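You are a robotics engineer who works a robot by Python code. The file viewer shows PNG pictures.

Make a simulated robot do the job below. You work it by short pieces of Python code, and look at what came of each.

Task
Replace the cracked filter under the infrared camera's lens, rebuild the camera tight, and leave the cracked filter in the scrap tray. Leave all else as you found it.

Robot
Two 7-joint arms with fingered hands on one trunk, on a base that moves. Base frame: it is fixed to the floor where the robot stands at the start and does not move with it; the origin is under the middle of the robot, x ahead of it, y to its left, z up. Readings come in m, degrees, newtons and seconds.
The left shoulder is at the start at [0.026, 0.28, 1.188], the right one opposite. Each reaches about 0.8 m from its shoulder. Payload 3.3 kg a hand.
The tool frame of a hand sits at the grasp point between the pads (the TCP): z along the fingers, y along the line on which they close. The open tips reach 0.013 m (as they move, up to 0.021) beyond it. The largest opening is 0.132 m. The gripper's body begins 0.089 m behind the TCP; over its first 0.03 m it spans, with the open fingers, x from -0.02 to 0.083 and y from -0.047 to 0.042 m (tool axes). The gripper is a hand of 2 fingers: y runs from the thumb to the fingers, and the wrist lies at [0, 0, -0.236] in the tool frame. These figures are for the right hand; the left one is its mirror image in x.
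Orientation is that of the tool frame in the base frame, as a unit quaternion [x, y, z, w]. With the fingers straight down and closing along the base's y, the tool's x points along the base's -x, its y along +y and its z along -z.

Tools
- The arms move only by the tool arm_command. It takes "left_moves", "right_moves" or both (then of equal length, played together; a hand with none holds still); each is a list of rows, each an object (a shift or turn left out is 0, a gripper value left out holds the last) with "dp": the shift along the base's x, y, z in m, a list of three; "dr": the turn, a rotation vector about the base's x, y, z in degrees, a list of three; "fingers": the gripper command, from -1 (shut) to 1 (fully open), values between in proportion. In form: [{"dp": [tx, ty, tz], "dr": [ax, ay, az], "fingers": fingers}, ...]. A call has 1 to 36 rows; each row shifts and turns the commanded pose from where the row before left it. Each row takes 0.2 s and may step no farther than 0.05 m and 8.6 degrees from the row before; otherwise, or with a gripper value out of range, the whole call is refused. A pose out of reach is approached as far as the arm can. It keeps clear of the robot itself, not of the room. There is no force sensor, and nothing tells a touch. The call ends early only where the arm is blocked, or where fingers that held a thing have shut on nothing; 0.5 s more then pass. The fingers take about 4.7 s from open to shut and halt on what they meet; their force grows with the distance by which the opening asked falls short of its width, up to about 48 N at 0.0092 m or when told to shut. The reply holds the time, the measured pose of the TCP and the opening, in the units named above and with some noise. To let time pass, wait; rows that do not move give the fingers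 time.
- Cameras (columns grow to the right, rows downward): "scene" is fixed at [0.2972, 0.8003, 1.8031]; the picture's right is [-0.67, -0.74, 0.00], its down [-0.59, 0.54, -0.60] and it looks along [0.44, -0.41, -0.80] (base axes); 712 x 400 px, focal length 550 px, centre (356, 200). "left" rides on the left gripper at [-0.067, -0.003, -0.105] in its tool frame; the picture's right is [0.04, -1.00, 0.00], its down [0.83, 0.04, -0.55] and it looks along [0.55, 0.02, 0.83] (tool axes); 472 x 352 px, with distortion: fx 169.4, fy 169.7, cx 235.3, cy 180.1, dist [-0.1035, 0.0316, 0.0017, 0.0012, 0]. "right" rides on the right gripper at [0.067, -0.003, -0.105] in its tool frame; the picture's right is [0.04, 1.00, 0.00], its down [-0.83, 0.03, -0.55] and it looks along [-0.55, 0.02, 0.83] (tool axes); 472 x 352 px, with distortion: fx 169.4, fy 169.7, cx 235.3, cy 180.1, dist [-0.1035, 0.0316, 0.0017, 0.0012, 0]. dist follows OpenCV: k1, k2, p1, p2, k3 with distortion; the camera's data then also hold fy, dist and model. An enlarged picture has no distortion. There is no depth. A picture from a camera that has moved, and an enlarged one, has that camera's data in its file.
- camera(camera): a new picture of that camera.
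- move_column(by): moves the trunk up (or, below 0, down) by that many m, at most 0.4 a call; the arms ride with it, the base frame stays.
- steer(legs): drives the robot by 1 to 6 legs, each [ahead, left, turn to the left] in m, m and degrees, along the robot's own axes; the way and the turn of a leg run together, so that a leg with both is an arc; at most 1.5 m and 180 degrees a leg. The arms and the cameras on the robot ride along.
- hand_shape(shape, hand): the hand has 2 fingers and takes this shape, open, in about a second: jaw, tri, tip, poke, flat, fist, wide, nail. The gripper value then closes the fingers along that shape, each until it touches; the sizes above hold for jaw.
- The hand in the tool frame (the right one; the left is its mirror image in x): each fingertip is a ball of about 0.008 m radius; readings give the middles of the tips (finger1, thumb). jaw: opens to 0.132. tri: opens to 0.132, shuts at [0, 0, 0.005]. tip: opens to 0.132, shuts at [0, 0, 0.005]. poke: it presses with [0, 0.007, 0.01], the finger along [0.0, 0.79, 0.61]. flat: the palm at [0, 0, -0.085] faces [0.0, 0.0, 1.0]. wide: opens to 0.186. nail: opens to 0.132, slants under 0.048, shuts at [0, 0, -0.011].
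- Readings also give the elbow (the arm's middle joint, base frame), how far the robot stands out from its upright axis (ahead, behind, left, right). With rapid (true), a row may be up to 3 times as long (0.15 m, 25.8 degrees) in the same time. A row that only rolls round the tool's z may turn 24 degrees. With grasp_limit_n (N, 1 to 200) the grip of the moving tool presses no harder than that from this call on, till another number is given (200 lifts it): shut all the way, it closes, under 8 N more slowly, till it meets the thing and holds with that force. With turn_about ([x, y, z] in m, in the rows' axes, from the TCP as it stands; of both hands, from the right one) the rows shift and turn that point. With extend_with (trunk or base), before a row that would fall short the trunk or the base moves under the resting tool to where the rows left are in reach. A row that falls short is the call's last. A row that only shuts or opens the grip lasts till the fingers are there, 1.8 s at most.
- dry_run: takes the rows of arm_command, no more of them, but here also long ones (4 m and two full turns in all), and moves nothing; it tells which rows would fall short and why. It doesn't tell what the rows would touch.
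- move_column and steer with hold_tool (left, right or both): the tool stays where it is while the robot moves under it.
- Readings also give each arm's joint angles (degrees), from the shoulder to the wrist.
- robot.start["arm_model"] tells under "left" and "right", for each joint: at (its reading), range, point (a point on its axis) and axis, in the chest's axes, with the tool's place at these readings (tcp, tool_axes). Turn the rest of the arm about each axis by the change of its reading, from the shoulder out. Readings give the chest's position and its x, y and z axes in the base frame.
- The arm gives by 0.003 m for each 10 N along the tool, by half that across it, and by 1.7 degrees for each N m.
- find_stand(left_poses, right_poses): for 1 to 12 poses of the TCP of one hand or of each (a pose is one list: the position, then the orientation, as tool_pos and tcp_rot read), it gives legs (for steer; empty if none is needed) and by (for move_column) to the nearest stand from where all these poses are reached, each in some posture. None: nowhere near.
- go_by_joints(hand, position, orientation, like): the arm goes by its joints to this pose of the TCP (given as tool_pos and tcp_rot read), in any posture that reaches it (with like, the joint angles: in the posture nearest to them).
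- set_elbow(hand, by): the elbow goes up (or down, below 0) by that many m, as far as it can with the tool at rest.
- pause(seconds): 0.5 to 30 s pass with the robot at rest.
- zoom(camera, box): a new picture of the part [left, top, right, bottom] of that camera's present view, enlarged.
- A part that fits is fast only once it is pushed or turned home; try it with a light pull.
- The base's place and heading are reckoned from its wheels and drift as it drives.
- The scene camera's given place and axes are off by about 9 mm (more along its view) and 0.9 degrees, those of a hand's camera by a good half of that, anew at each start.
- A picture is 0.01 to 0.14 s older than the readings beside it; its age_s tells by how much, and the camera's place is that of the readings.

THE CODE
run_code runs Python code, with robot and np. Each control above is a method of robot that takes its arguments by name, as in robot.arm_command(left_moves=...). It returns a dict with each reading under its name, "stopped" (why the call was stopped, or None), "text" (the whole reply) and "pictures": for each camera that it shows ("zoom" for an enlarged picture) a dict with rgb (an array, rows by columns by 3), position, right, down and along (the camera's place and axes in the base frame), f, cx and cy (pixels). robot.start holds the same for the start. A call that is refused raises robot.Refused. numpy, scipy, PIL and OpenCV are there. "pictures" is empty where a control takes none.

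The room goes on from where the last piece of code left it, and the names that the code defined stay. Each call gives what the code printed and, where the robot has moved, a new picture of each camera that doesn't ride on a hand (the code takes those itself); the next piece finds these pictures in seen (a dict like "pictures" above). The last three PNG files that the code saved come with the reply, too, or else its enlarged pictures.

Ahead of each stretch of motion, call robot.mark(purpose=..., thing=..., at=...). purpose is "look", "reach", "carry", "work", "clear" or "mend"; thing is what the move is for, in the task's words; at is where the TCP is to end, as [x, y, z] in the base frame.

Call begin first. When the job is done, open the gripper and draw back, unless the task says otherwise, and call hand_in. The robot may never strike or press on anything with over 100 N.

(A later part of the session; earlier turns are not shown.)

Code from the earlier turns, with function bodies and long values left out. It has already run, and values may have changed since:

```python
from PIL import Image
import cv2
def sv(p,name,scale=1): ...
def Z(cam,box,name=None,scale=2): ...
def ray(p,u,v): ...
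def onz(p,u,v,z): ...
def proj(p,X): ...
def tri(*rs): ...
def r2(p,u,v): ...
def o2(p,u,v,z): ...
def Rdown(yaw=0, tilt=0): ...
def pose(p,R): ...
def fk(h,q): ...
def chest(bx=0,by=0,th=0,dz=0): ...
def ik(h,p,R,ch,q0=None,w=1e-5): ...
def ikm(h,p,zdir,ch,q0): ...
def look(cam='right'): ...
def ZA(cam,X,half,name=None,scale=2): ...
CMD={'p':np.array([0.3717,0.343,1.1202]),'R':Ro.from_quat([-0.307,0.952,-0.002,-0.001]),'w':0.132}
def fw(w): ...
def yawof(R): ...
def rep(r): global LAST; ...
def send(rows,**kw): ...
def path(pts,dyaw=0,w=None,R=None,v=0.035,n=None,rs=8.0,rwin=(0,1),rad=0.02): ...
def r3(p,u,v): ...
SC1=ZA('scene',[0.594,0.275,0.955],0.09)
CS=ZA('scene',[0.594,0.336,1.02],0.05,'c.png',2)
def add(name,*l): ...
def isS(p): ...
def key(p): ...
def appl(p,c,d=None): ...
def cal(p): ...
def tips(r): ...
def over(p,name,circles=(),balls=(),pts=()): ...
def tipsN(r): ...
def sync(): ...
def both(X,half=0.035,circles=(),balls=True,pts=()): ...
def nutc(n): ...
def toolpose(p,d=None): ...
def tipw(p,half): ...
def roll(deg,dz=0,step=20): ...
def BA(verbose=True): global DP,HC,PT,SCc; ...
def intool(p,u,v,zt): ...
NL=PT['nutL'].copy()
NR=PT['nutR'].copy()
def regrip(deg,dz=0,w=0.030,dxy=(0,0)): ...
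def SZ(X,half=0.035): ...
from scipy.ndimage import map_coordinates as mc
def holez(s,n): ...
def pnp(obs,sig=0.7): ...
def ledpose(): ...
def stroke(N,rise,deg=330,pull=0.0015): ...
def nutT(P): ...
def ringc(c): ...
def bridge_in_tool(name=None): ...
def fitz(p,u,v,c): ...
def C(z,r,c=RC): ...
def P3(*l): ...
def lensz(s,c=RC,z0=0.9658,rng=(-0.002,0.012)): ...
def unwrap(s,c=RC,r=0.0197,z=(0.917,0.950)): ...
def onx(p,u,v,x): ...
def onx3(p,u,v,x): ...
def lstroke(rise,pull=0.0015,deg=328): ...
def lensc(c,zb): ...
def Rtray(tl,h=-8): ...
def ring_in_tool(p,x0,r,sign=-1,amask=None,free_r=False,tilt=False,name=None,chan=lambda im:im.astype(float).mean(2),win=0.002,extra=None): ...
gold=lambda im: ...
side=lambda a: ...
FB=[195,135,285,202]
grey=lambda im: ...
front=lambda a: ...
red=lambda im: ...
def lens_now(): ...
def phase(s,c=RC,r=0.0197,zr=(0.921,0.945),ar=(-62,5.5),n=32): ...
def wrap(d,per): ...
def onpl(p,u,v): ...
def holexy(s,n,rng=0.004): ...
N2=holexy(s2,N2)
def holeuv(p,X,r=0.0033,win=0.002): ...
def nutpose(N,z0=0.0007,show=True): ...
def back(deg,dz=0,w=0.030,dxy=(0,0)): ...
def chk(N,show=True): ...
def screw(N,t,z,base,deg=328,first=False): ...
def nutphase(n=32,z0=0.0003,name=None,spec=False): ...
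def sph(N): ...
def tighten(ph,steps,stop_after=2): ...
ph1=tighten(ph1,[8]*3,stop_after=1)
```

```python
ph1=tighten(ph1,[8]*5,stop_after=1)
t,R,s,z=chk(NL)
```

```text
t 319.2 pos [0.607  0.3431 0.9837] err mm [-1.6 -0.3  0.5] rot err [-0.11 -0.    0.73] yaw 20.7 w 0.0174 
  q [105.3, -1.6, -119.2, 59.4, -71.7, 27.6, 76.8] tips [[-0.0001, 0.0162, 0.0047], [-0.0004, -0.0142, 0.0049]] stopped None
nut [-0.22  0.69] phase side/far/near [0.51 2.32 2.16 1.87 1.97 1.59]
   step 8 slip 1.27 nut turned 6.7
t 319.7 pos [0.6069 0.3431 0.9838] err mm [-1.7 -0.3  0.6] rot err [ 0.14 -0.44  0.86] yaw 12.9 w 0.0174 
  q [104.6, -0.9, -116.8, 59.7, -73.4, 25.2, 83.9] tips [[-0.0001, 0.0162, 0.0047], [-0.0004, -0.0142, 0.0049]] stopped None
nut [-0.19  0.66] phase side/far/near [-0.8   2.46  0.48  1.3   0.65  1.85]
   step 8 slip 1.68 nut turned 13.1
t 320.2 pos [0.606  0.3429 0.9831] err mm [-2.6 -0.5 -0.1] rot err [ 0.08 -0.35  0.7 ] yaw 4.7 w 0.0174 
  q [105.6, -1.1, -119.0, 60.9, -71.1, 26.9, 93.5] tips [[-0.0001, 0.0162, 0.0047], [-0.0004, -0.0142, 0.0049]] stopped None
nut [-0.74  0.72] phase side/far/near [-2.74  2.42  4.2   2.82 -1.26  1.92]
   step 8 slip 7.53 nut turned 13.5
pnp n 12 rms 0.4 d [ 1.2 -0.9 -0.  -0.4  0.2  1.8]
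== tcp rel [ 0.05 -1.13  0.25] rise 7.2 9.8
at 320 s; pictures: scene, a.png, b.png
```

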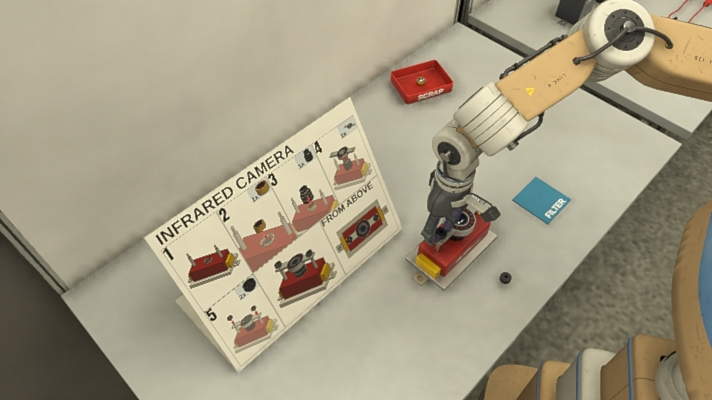

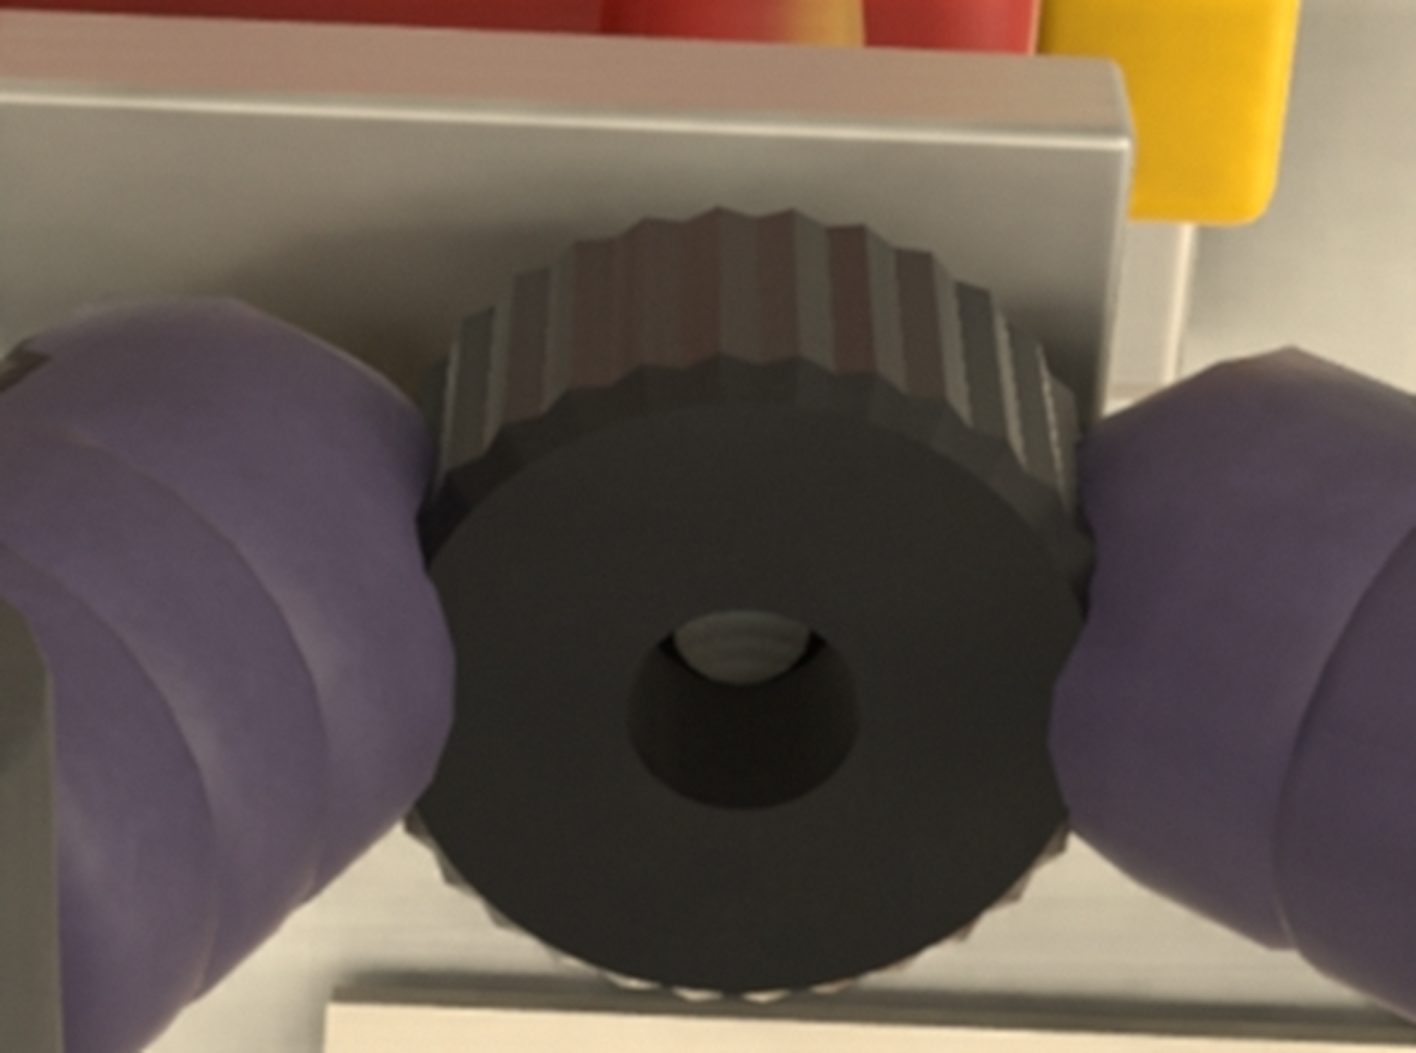

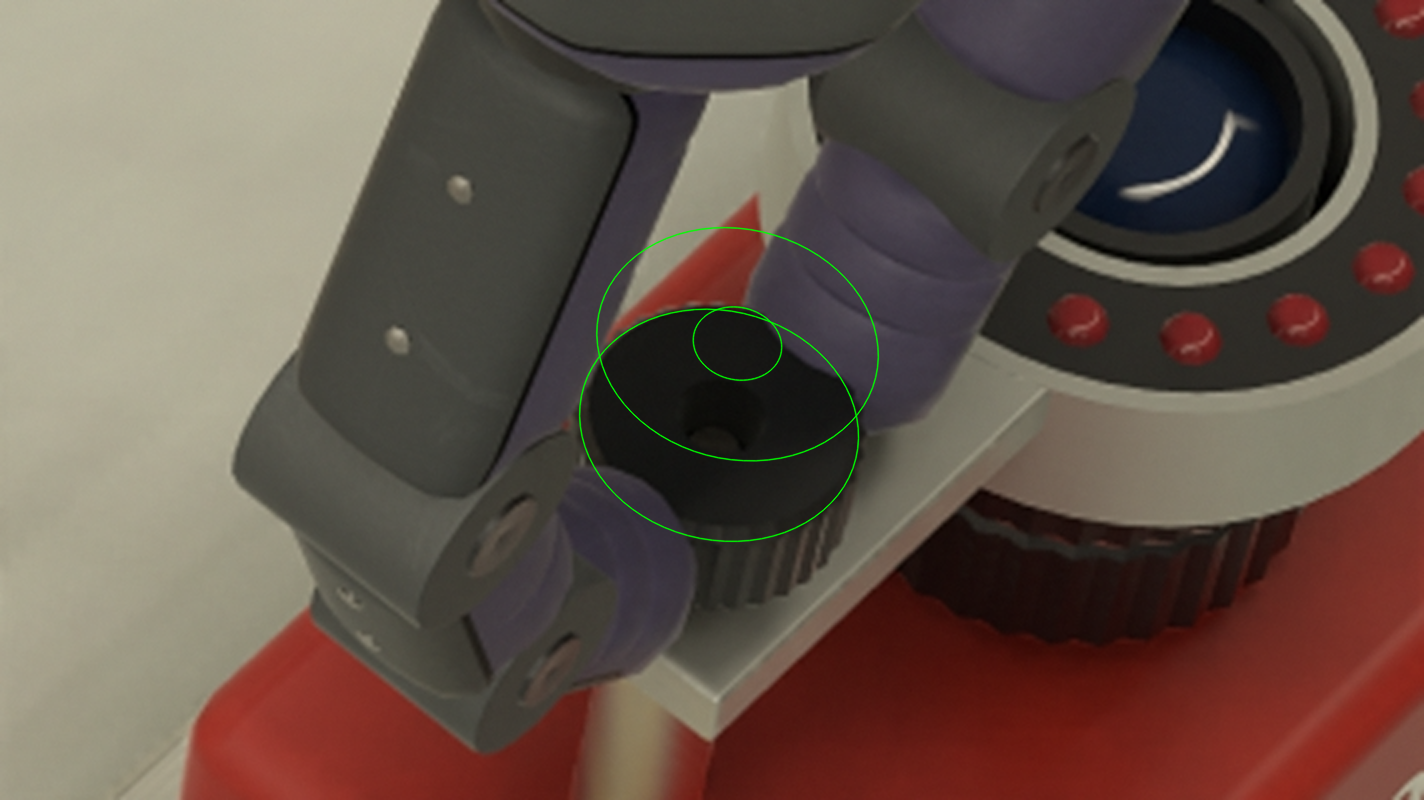

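```python
def tighten(ph,steps,N,ar,stop_after=1):
    n=0; tot=0; sp=phase(SZ(N,0.03),N,0.0105,(N[2]-0.009,N[2]-0.002),ar,32)
    for st in steps:
        r=send([{'dp':[0,0,-st/360000],'dr':[0,0,-st]}]); p,_=nutphase(name='a.png')
        sl=(ph[::2]-p[::2]+1.6)%11.25-1.6; slip=np.median(sl); ph=p; tot+=st-slip
        s2=phase(SZ(N,0.03),N,0.0105,(N[2]-0.009,N[2]-0.002),ar,32)
        print('   step',st,'slip',sl.round(2),'nut turned %.1f'%tot,'| scene turn %.2f'%((sp[0]-s2[0]+1.6)%11.25-1.6),np.round(s2,2)); sp=s2
        n=n+1 if slip>0.8*st else 0
        if n>=stop_after or r['stopped']: break
    return ph
ph1=tighten(ph1,[8]*4,NL,(5,65))
t,R,s,z=chk(NL)
```

```text
t 320.9 pos [0.6039 0.3423 0.9815] err mm [-4.7 -1.1 -1.7] rot err [0.16 0.09 0.79] yaw -3.2 w 0.0171 
  q [104.6, -0.6, -116.7, 60.3, -72.9, 25.6, 100.5] tips [[-0.0001, 0.0162, 0.0047], [-0.0004, -0.0142, 0.0049]] stopped None
nut [0.34 0.64] phase side/far/near [5.08 0.43 1.64 0.02 0.08 0.07]
   step 8 slip [ 3.43  2.56 -1.33] nut turned 5.4 | scene turn 4.08 [0.39 3.92]
t 321.5 pos [0.6033 0.3439 0.9827] err mm [-5.3  0.5 -0.4] rot err [0.05 0.31 0.64] yaw -11.4 w 0.0169 
  q [104.4, -1.0, -117.4, 59.3, -72.6, 26.5, 108.0] tips [[0.0003, 0.0153, 0.0056], [-0.0004, -0.0142, 0.0049]] stopped None
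nut [0.26 0.48] phase side/far/near [ 5.08  0.41  4.65  0.01 -2.49  0.69]
   step 8 slip [-0.01  8.24  2.57] nut turned 10.9 | scene turn 0.22 [0.16 3.77]
t 322.1 pos [0.6007 0.346  0.9825] err mm [-7.9  2.6 -0.6] rot err [0.01 0.77 0.66] yaw -19.3 w 0.0166 
  q [104.9, -1.3, -118.3, 59.8, -71.5, 27.5, 117.0] tips [[0.0003, 0.0127, 0.0039], [0.0, -0.0127, 0.0034]] stopped None
nut [-0.05  0.7 ] phase side/far/near [ 0.43  0.39  0.76  0.36 -3.23  1.01]
   step 8 slip [4.66 3.89 0.74] nut turned 15.0 | scene turn -0.17 [0.34 3.95]
t 322.6 pos [0.5984 0.3472 0.9833] err mm [-10.2   3.8   0.2] rot err [0.34 0.57 0.93] yaw -27.1 w 0.0165 
  q [104.0, -0.5, -115.9, 59.8, -73.0, 25.3, 124.0] tips [[0.0003, 0.0127, 0.0039], [0.0001, -0.0118, 0.0027]] stopped None
nut [-0.43  0.17] phase side/far/near [ 5.11  0.3  -3.74  0.46 -4.08  0.8 ]
   step 8 slip [6.57 4.5  0.85] nut turned 18.5 | scene turn 0.32 [0.02 3.4 ]
pnp n 8 rms 2.51 d [ 1.6 -1.3 -1.4 -0.5  0.4 -0.5]
== tcp rel [-6.75  1.9  -1.31] rise 11.1 0.1
at 323 s; pictures: scene, a.png, b.png
```

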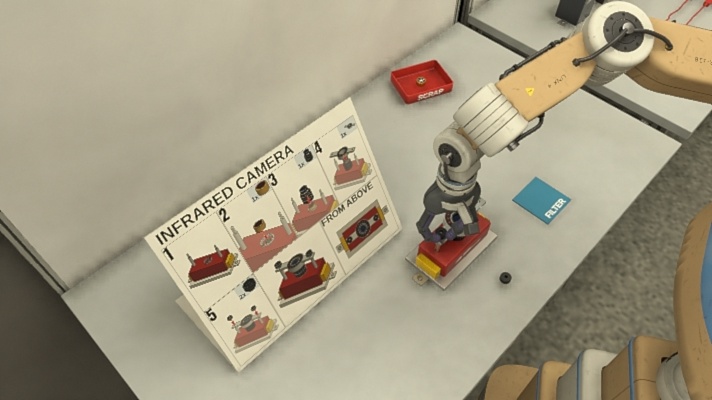

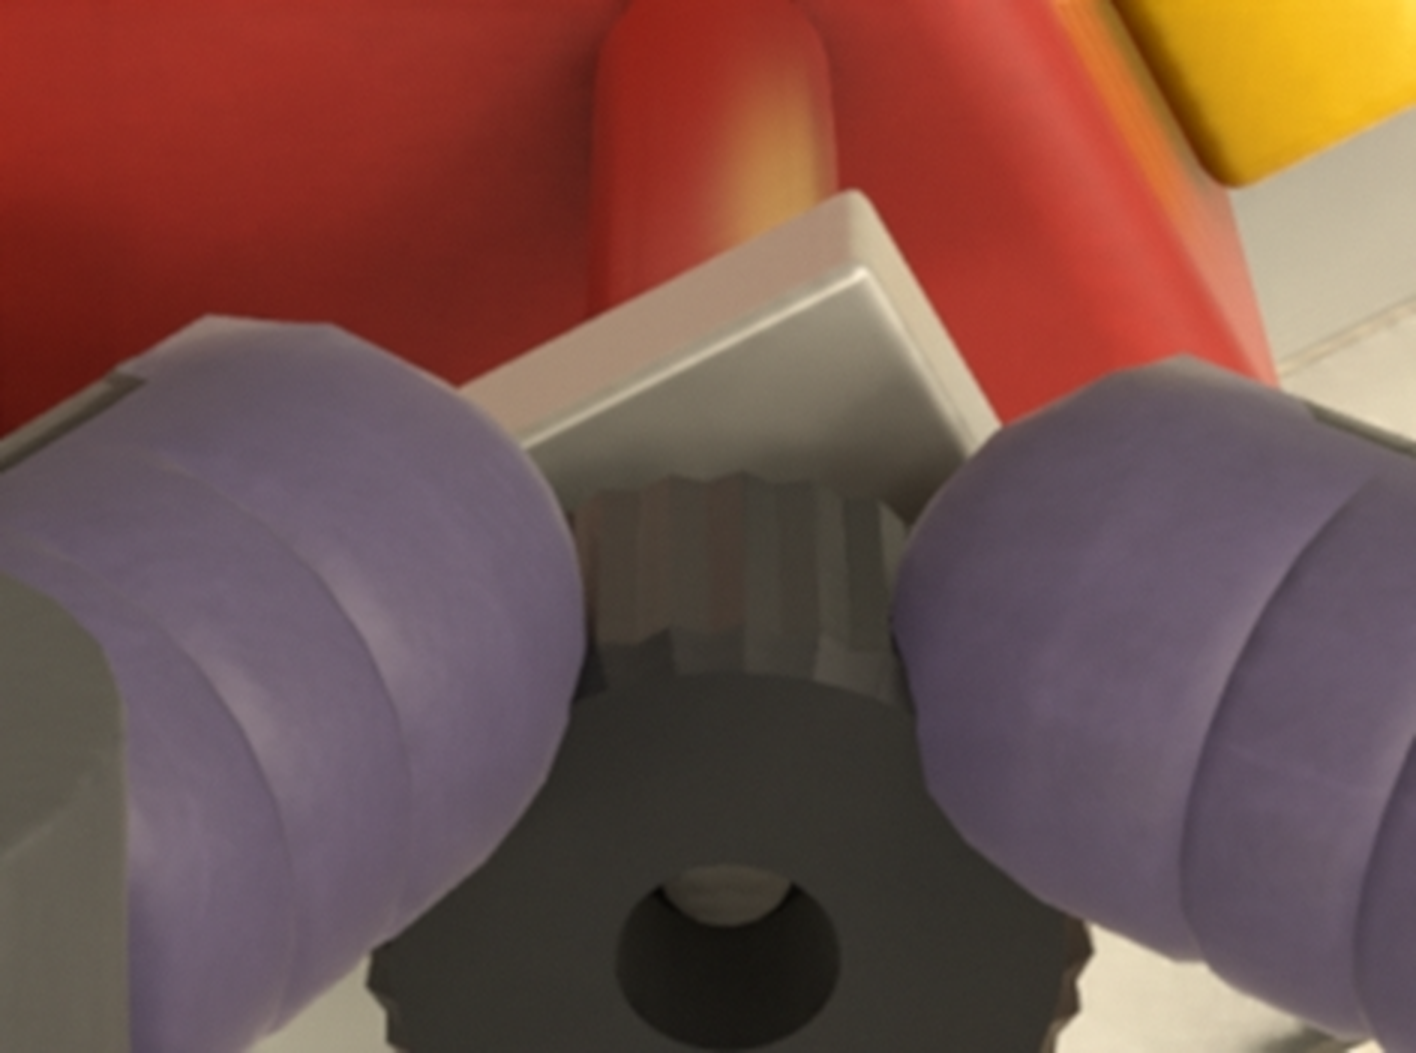

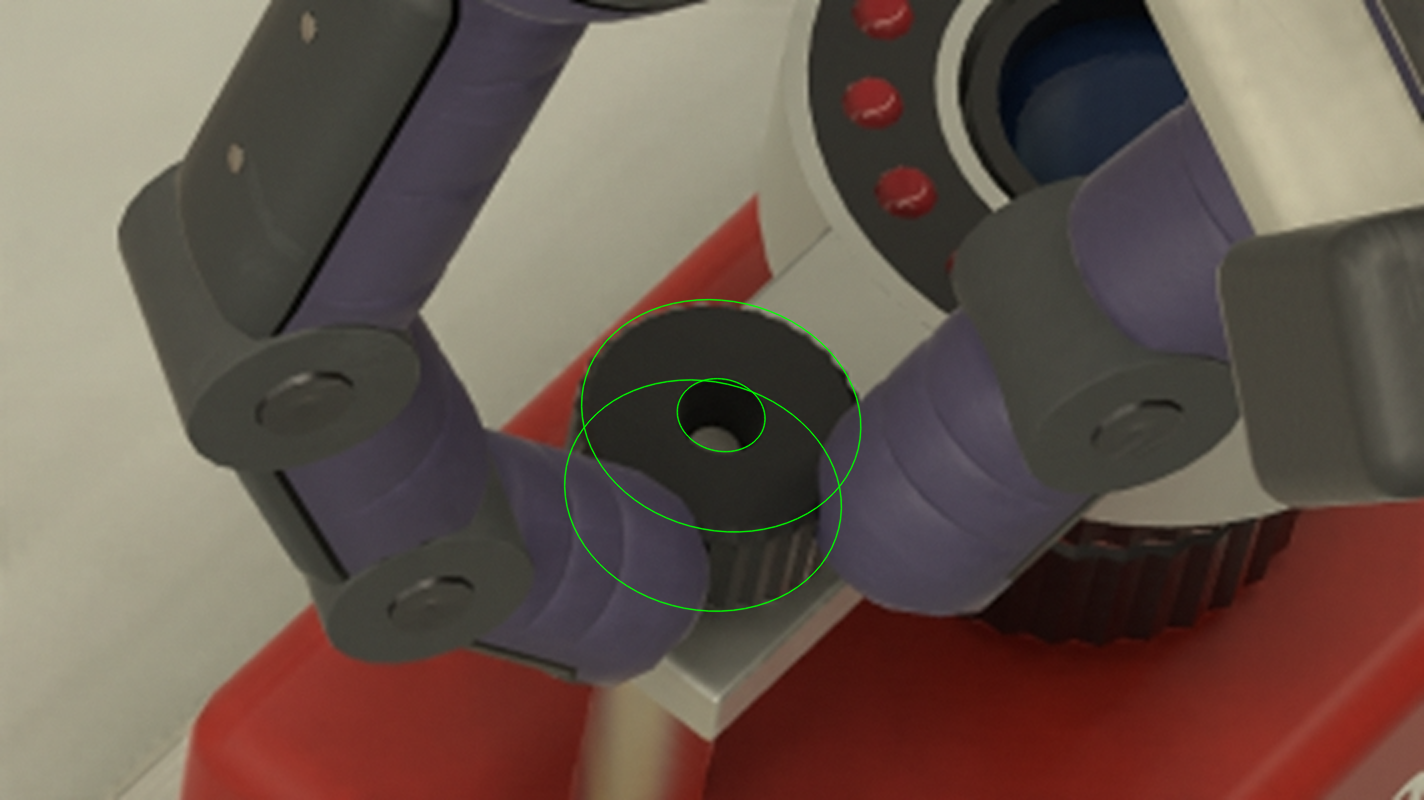

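```python
robot.mark(purpose='clear',thing='thumb nut',at=[float(NL[0]),float(NL[1]),1.01])
r=send([{'fingers':fw(0.036)}])
s=SZ(NL,0.03); print(holez(s,NL))
for ar in ((5,65),(-65,-10)):
    print(ar,[np.round(phase(p,NL,0.0105,(NL[2]-0.009,NL[2]-0.002),ar,32),2) for p in (SC1,CS,s)])
def rew(p,ref):
    # resample scene zoom p into the pixel grid of ref
    H,W=ref['rgb'].shape[:2]; u,v=np.meshgrid(np.arange(W)+.5,np.arange(H)+.5)
    D=(u[...,None]-ref['cx'])/ref['f']*np.array(ref['right'])+(v[...,None]-ref['cy'])/ref['f']*np.array(ref['down'])+np.array(ref['along'])
    uv=(proj(p,(np.array(ref['position'])+D).reshape(-1,3))-.5).reshape(H,W,2).astype(np.float32)
    return cv2.remap(p['rgb'],uv[...,0],uv[...,1],cv2.INTER_CUBIC)
ims=[rew(p,s)[130:390,230:490] for p in (SC1,CS,s)]
Image.fromarray(np.clip(np.hstack(ims)*1.8,0,255).astype(np.uint8)).resize((1560,520),Image.LANCZOS).save('a.png')
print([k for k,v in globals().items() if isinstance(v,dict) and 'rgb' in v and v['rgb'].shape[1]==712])
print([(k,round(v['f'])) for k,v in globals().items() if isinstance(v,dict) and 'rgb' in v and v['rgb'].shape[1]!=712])
hn=Z('right',FB); sv(hn,'b.png',3)
```

```text
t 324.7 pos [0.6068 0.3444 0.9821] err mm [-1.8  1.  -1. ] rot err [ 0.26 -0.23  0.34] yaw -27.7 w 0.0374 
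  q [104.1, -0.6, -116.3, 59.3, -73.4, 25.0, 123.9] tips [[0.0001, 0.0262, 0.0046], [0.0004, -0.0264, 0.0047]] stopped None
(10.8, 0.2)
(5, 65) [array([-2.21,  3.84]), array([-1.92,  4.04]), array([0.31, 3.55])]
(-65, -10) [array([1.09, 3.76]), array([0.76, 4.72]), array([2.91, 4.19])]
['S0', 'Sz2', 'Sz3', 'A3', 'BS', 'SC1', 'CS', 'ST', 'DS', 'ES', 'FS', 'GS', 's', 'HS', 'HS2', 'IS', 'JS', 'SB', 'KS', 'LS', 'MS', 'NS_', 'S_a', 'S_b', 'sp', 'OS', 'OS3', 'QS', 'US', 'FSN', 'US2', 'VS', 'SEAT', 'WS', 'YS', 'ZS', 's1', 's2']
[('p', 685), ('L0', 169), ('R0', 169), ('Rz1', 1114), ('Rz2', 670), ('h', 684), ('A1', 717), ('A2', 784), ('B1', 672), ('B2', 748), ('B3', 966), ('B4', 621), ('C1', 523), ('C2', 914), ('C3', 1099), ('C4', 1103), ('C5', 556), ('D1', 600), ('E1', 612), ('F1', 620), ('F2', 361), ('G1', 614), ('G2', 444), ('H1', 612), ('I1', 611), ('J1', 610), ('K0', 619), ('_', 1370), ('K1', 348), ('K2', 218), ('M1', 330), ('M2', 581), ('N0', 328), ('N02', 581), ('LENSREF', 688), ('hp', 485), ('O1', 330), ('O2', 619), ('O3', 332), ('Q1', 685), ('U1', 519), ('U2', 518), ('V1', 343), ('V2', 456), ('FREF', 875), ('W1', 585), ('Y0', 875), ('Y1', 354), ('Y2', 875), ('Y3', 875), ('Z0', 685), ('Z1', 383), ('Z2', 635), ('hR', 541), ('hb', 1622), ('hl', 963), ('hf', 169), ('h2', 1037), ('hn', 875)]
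at 325 s; pictures: scene, a.png, b.png
```

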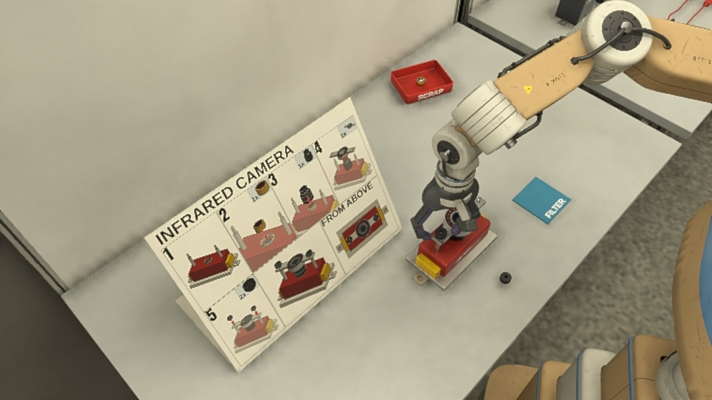

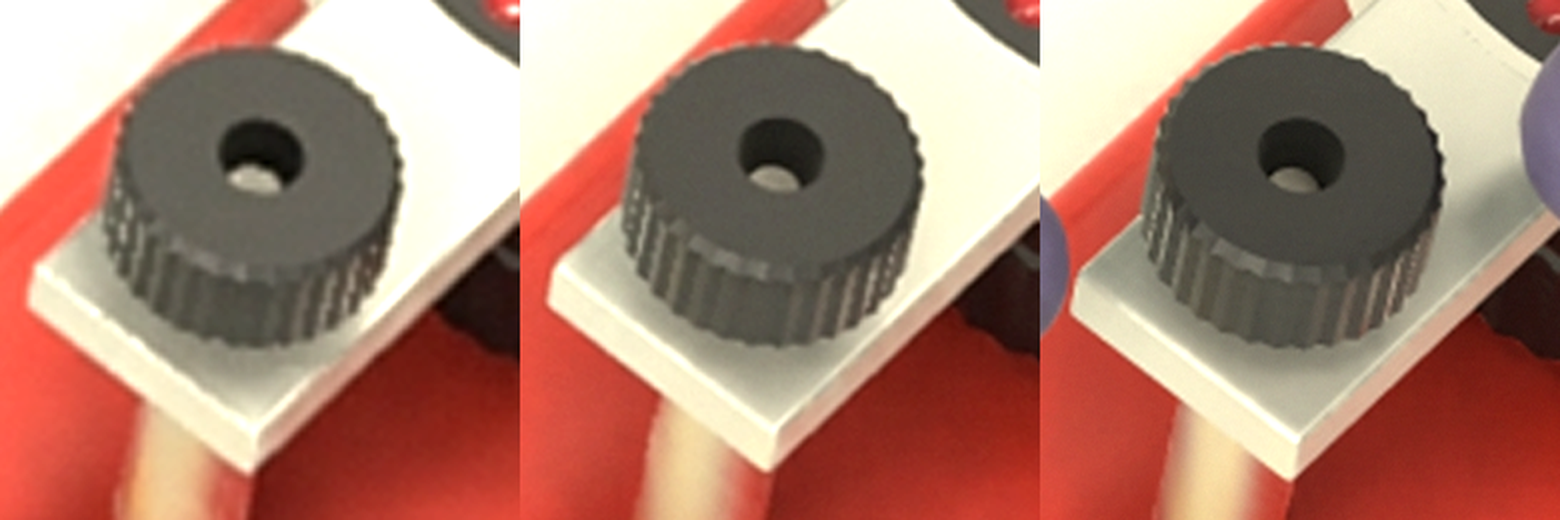

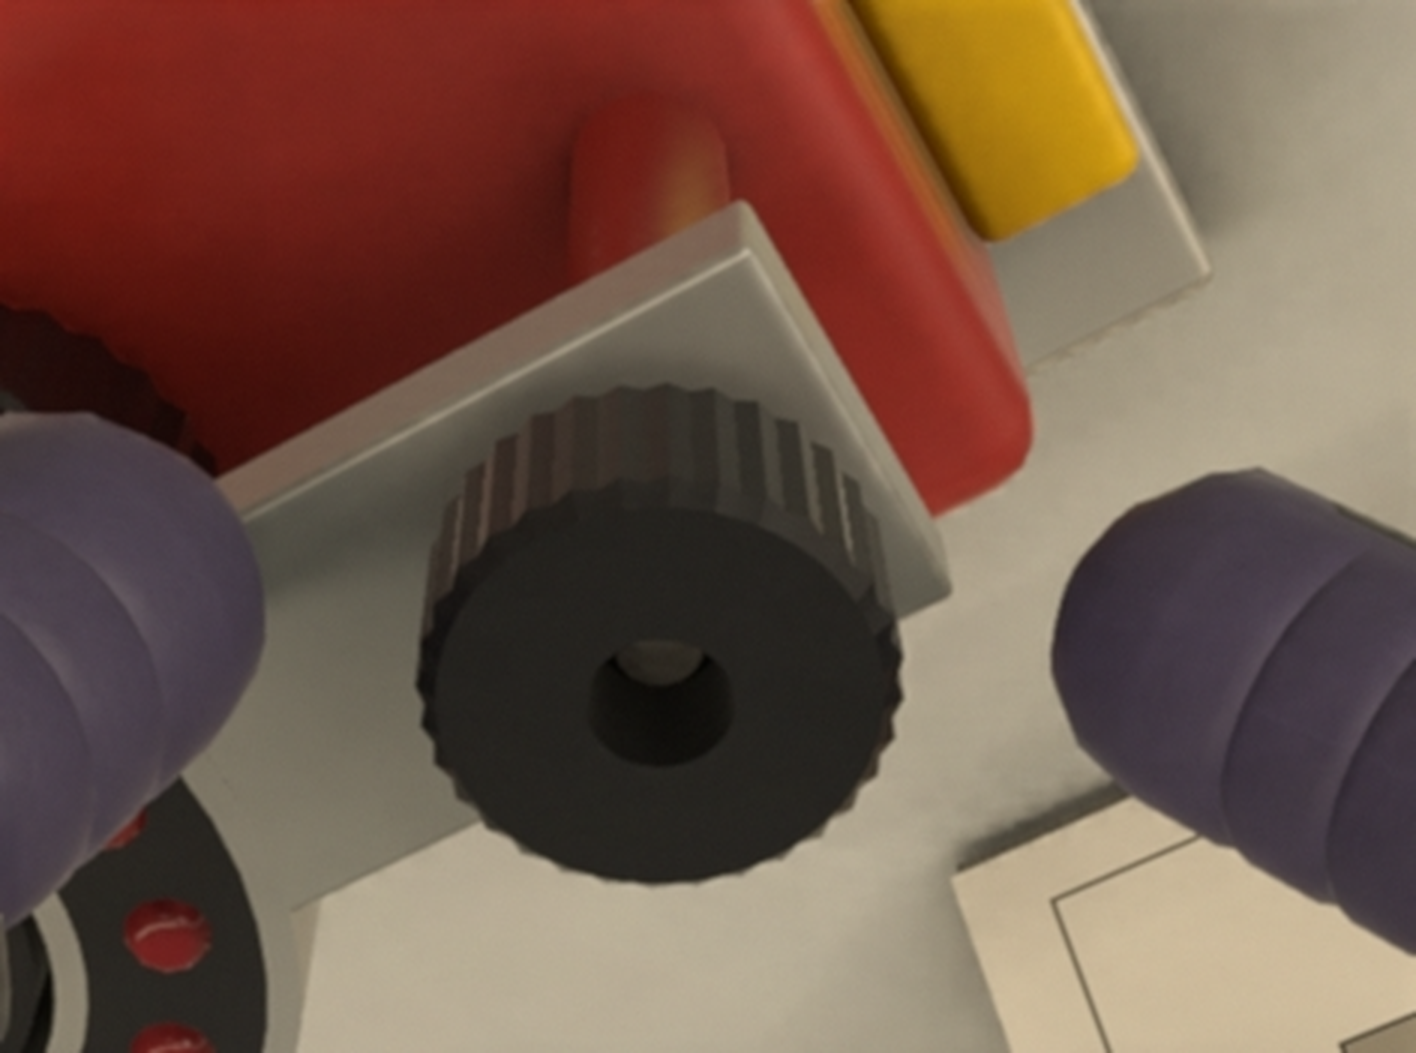

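```python
import io,contextlib
def sphase(N,ar,k=2):
    v=[phase(SZ(N,0.03),N,0.0105,(N[2]-0.009,N[2]-0.002),ar,32) for _ in range(k)]
    F=np.mean([a*np.exp(1j*np.radians(p*32)) for p,a in v]); return np.degrees(np.angle(F))/32,abs(F)
def nutphase(N,name='a.png',n=32,rise=0):
    with contextlib.redirect_stdout(io.StringIO()):
        t0,R0=ledpose(); x0=R0.inv().apply(N+[0,0,rise]-t0)
        hn=Z('right',[205,150,267,196]); xn=ring_in_tool(hn,x0,0.0033,sign=1,free_r=True,win=0.0012)
    q=appl(hn,HC); t,R=toolpose(hn,np.zeros(6)); g=hn['rgb'].astype(float).mean(2); out=[]
    for a0,zs,rs in ((0,np.linspace(0.003,0.009,15),[0.0105]),(180,[0.001],np.linspace(0.0098,0.0113,15)),(0,[0.0105],np.linspace(0.0098,0.0115,15))):
        a=np.radians(a0+np.linspace(-50,50,300))
        G=np.mean([mc(g,(proj(q,t+R.apply(xn[:3]+np.stack([r*np.cos(a),r*np.sin(a),0*a+z],1)))-.5).T[::-1],order=1) for z in zs for r in rs],0)
        G=G-np.polyval(np.polyfit(a,G,4),a)
        F=(G*np.hanning(300)*np.exp(1j*n*a)).sum(); out+=[np.degrees(np.angle(F))/n,abs(F)/150]
    if name: sv(hn,name,3)
    print('nut',(xn[:4]*1000).round(2),'led',(x0*1000).round(2),'phase side/far/near',np.round(out,2)); return np.array(out),xn
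p,xn=nutphase(NL)
d=CMD['R'].apply(xn[:3]-[0.0001,0.0006,0.0005]); print(d)
assert np.abs(d).max()<0.003
robot.mark(purpose='work',thing='thumb nut',at=(NL+[0,0,0.0005]).tolist())
print('scene',sphase(NL,(5,65)))
r=send([{'dp':d.tolist(),'fingers':fw(0.028)},{'fingers':-1}],grasp_limit_n=45)
p,xn=nutphase(NL); print('scene',sphase(NL,(5,65)))
r=send([{'dr':[0,0,-7]}])
p,xn=nutphase(NL); print('scene',sphase(NL,(5,65))); sv(SZ(NL,0.03),'b.png',2)
```

```text
nut [-0.25  0.38 -1.28  3.29] led [ 0.86  0.79 -1.28] phase side/far/near [2.32 1.78 4.3  2.01 4.41 1.31]
[ 0.0002 -0.0004  0.0018]
scene (np.float64(0.3306739467153713), np.float64(3.5250299559023617))
t 326.2 pos [0.6051 0.3422 0.9831] err mm [-3.7 -0.8 -1.8] rot err [-0.16 -0.01  0.46] yaw -27.5 w 0.0205 
  q [104.2, -1.1, -116.6, 58.6, -73.7, 25.7, 123.4] tips [[-0.0005, 0.0168, 0.0029], [0.0003, -0.014, 0.0032]] stopped None
nut [0.15 1.39 0.02 3.28] led [1.07 2.15 0.02] phase side/far/near [2.62 2.32 4.54 2.8  4.59 1.65]
scene (np.float64(0.2224386921820862), np.float64(3.4227320889956356))
t 326.8 pos [0.6051 0.3421 0.9831] err mm [-3.7 -0.9 -1.8] rot err [ 0.   -0.18  0.81] yaw -34.2 w 0.0205 
  q [104.7, -0.8, -117.6, 59.9, -72.4, 26.0, 131.2] tips [[-0.0005, 0.0168, 0.0029], [0.0003, -0.014, 0.0032]] stopped None
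nut [0.17 1.47 0.35 3.28] led [1.12 1.8  0.35] phase side/far/near [-1.09  2.07  0.57  2.75  0.74  1.43]
scene (np.float64(-2.463788564942607), np.float64(3.6245178179518125))
at 327 s; pictures: scene, a.png, b.png
```

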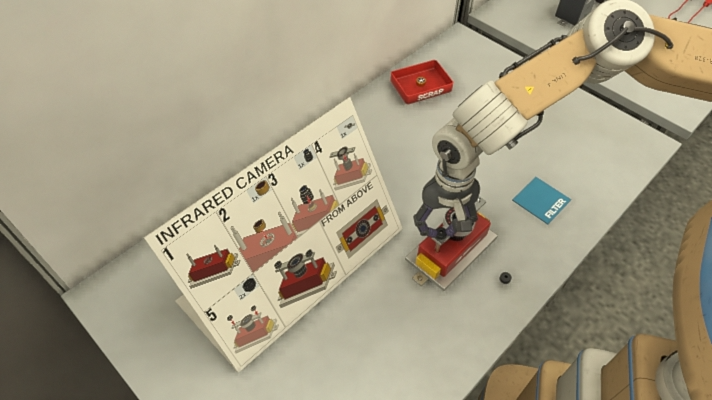

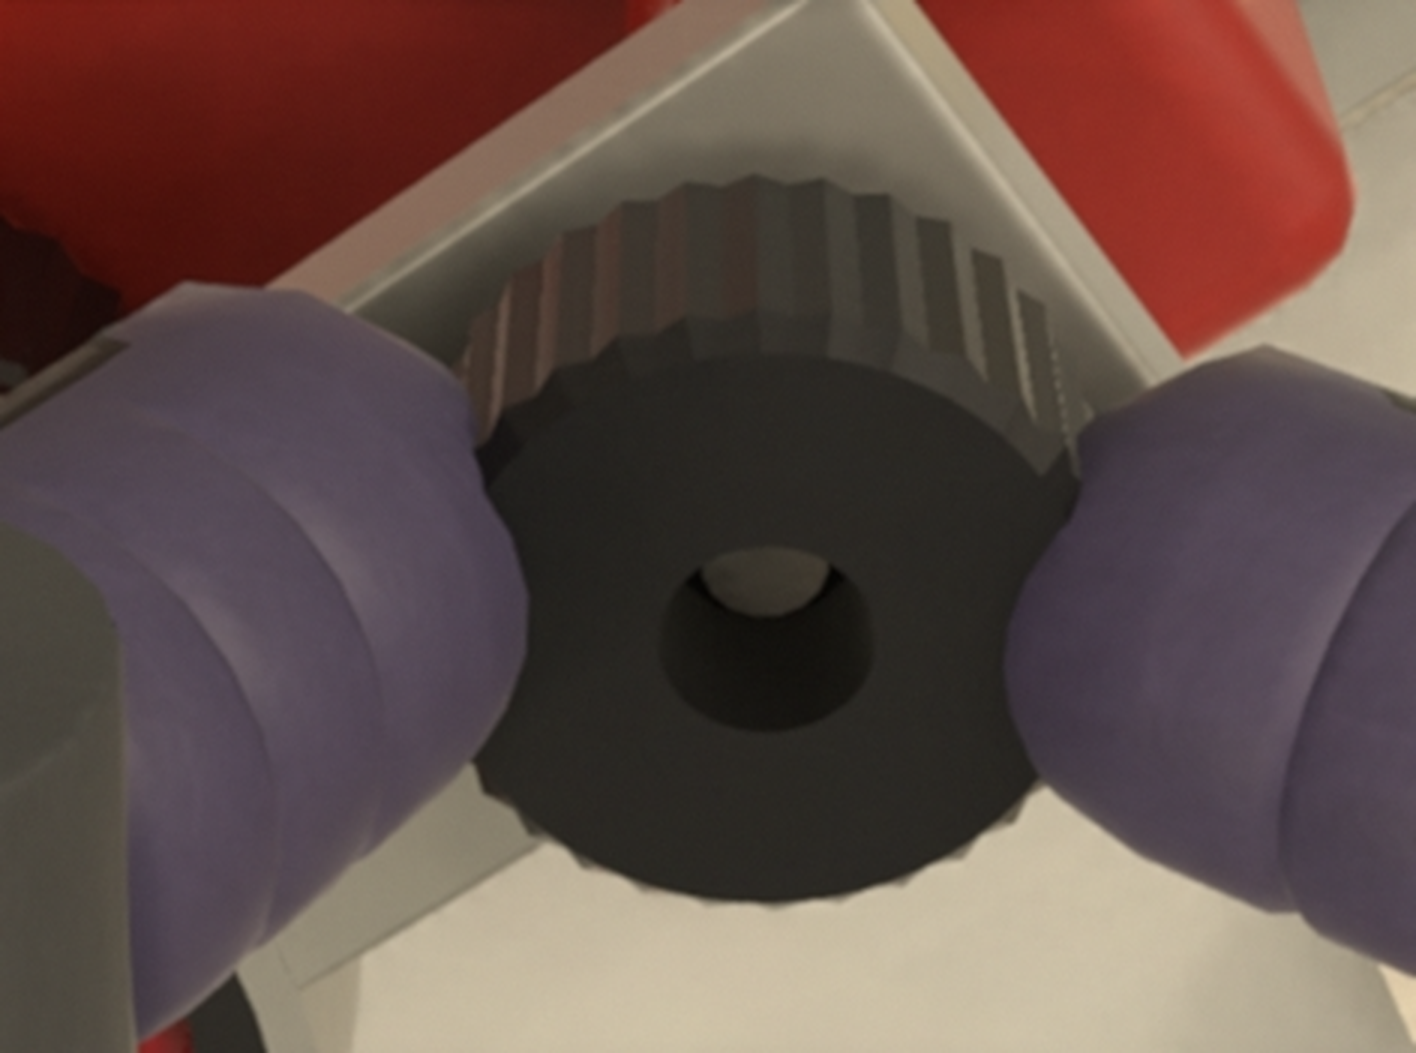

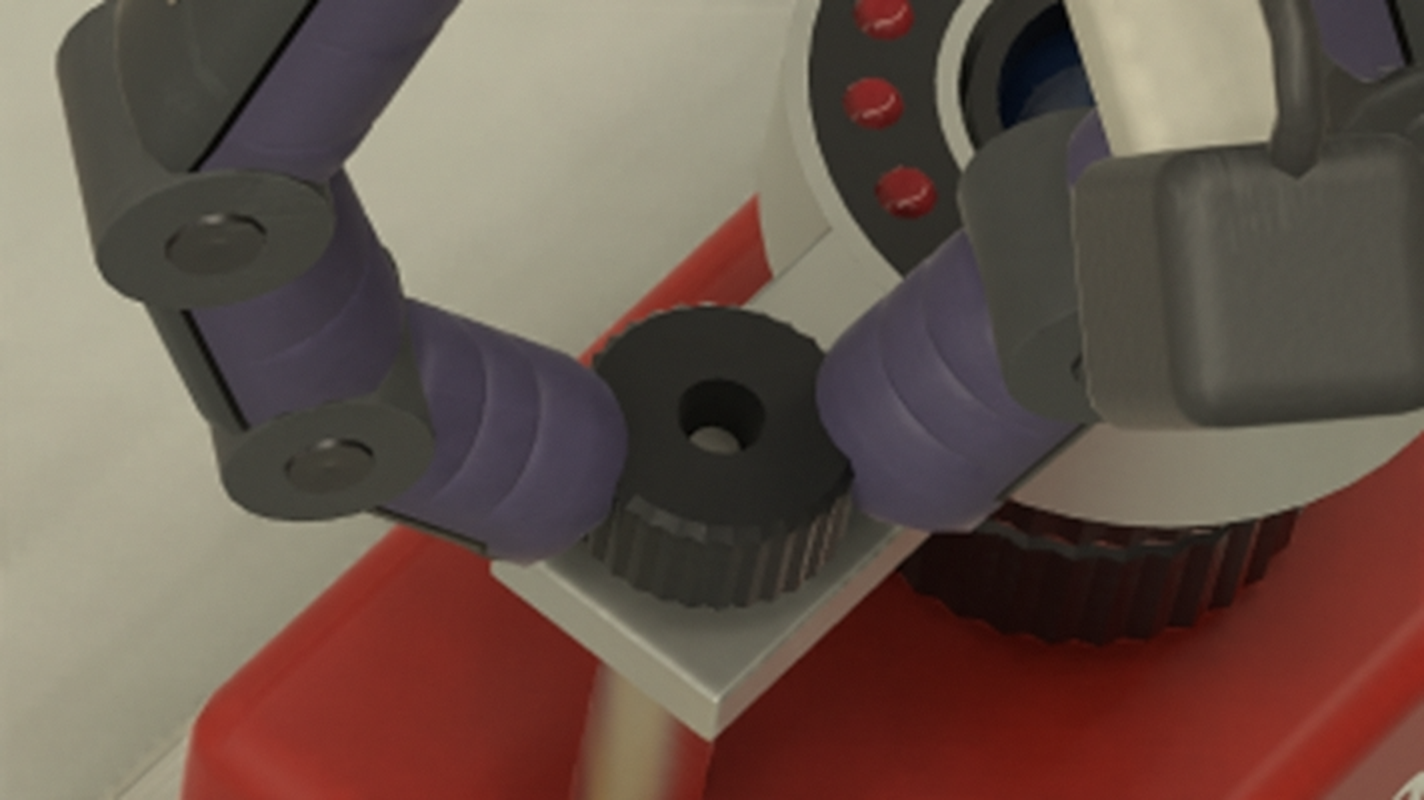

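```python
r=send([{'dr':[0,0,-7]}])
p,xn=nutphase(NL); print('scene',sphase(NL,(5,65))); s=SZ(NL,0.03); sv(s,'b.png',2); print(holez(s,NL))
```

```text
t 327.4 pos [0.6045 0.343  0.9841] err mm [-4.3 -0.  -0.8] rot err [-0.31  0.06  1.29] yaw -40.7 w 0.0205 
  q [104.0, -1.1, -116.2, 58.4, -74.0, 25.4, 136.5] tips [[-0.0005, 0.0168, 0.0029], [0.0003, -0.014, 0.0032]] stopped None
nut [-2.03  1.68  1.73  3.33] led [-1.25  1.42  1.73] phase side/far/near [-3.09  2.29 -1.77  2.83 -1.72  2.12]
scene (np.float64(4.523339431754397), np.float64(3.59935944161922))
(10.5, 0.1)
at 327 s; pictures: scene, a.png, b.png
```

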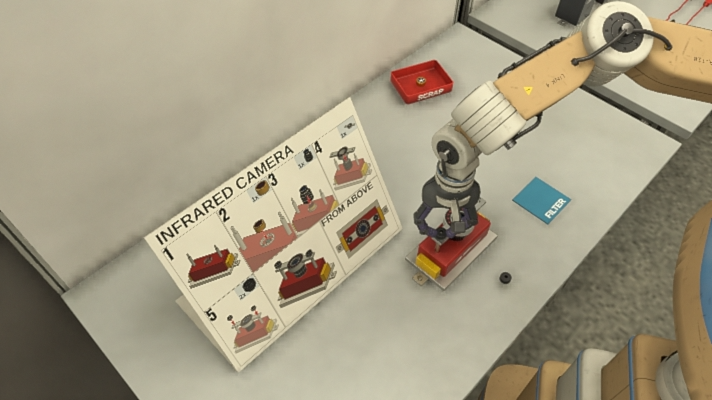

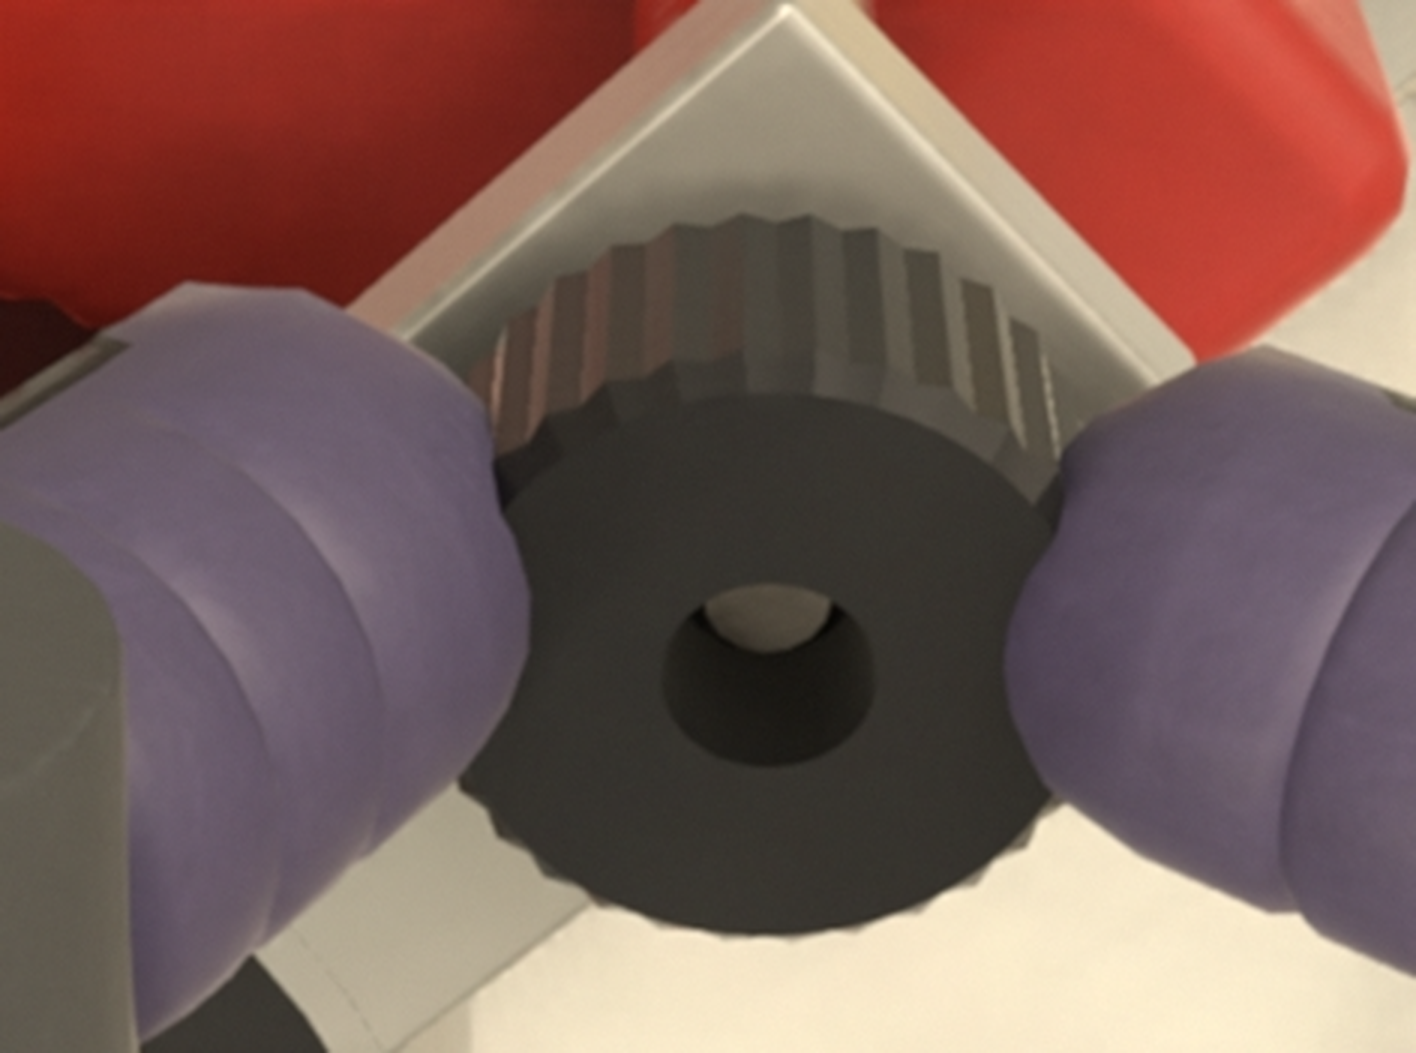

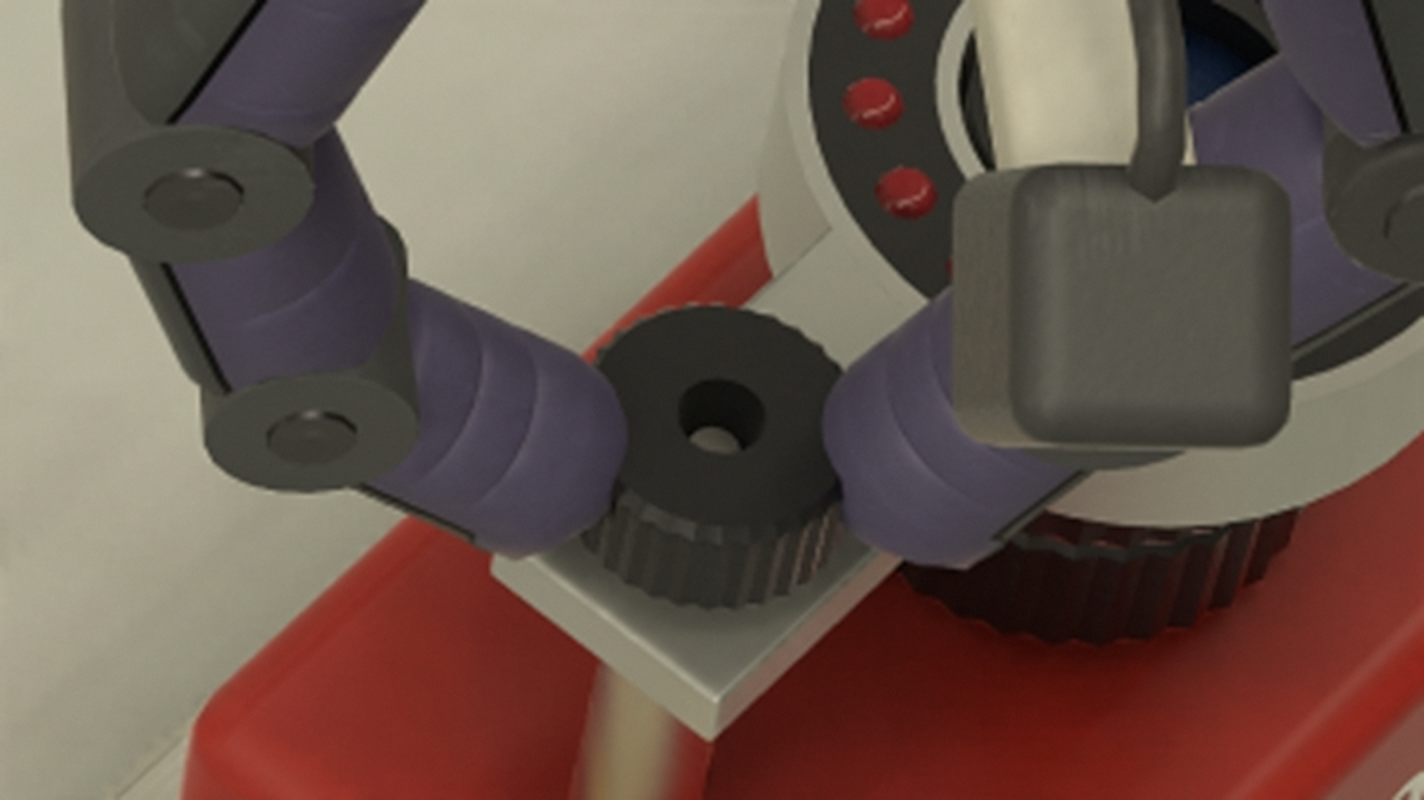

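```python
robot.mark(purpose='clear',thing='thumb nut',at=[float(NL[0]),float(NL[1]),1.01])
r=send([{'fingers':fw(0.036)}])
t,R=ledpose(); print(t); CMD['p']=t.copy(); PHNL=sphase(NL,(5,65)); print(PHNL)
robot.mark(purpose='reach',thing='thumb nut',at=[float(N2[0]),float(N2[1]),0.876])
p0=CMD['p'].copy()
rows=path([[p0[0],p0[1],1.018],[N2[0],N2[1],1.012],[N2[0],N2[1],0.892]],dyaw=151,R=Rdown(110),v=0.035,rs=8.5,rwin=(0.06,0.95),rad=0.03)
r=send(rows)
h=ZA('right',N2,0.035); hf=look('right')[1]; over(hf,'a.png',(),(),[N2,PT['plL1'],PT['plR1'],PT['tabR1'],PT['matF'],PT['matFf'],PT['tabL1']])
hp=ZA('right',(PT['plR1']+PT['tabR1'])/2,0.035); over(hp,'b.png',(),(),[PT['plR1'],PT['tabR1']])
hq=ZA('right',PT['plL1'],0.03); over(hq,'c.png',(),(),[PT['plL1'],PT['tabL1']])
```

```text
t 328.3 pos [0.6066 0.3444 0.9851] err mm [-2.2  1.4  0.2] rot err [-0.14 -0.13  0.67] yaw -41.3 w 0.0387 
  q [104.1, -1.0, -116.1, 58.3, -74.2, 25.3, 136.9] tips [[0.0003, 0.0248, 0.0049], [0.0001, -0.0261, 0.0044]] stopped None
pnp n 9 rms 0.23 d [ 1.  -0.8 -0.2  0.  -0.5  0.4]
[0.6074 0.3432 0.9855]
(np.float64(5.507489736511092), np.float64(3.6416147016814024))
t 334.6 pos [0.4956 0.2624 0.8911] err mm [-1.8  0.9 -0.9] rot err [0.07 0.09 0.62] yaw 110.6 w 0.0368 
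  q [104.6, 5.0, -128.4, 105.1, -50.8, 4.5, 22.0] tips [[-0.0002, 0.0265, 0.0052], [0.0, -0.0272, 0.0055]] stopped None
at 335 s; pictures: scene, a.png, b.png, c.png
```

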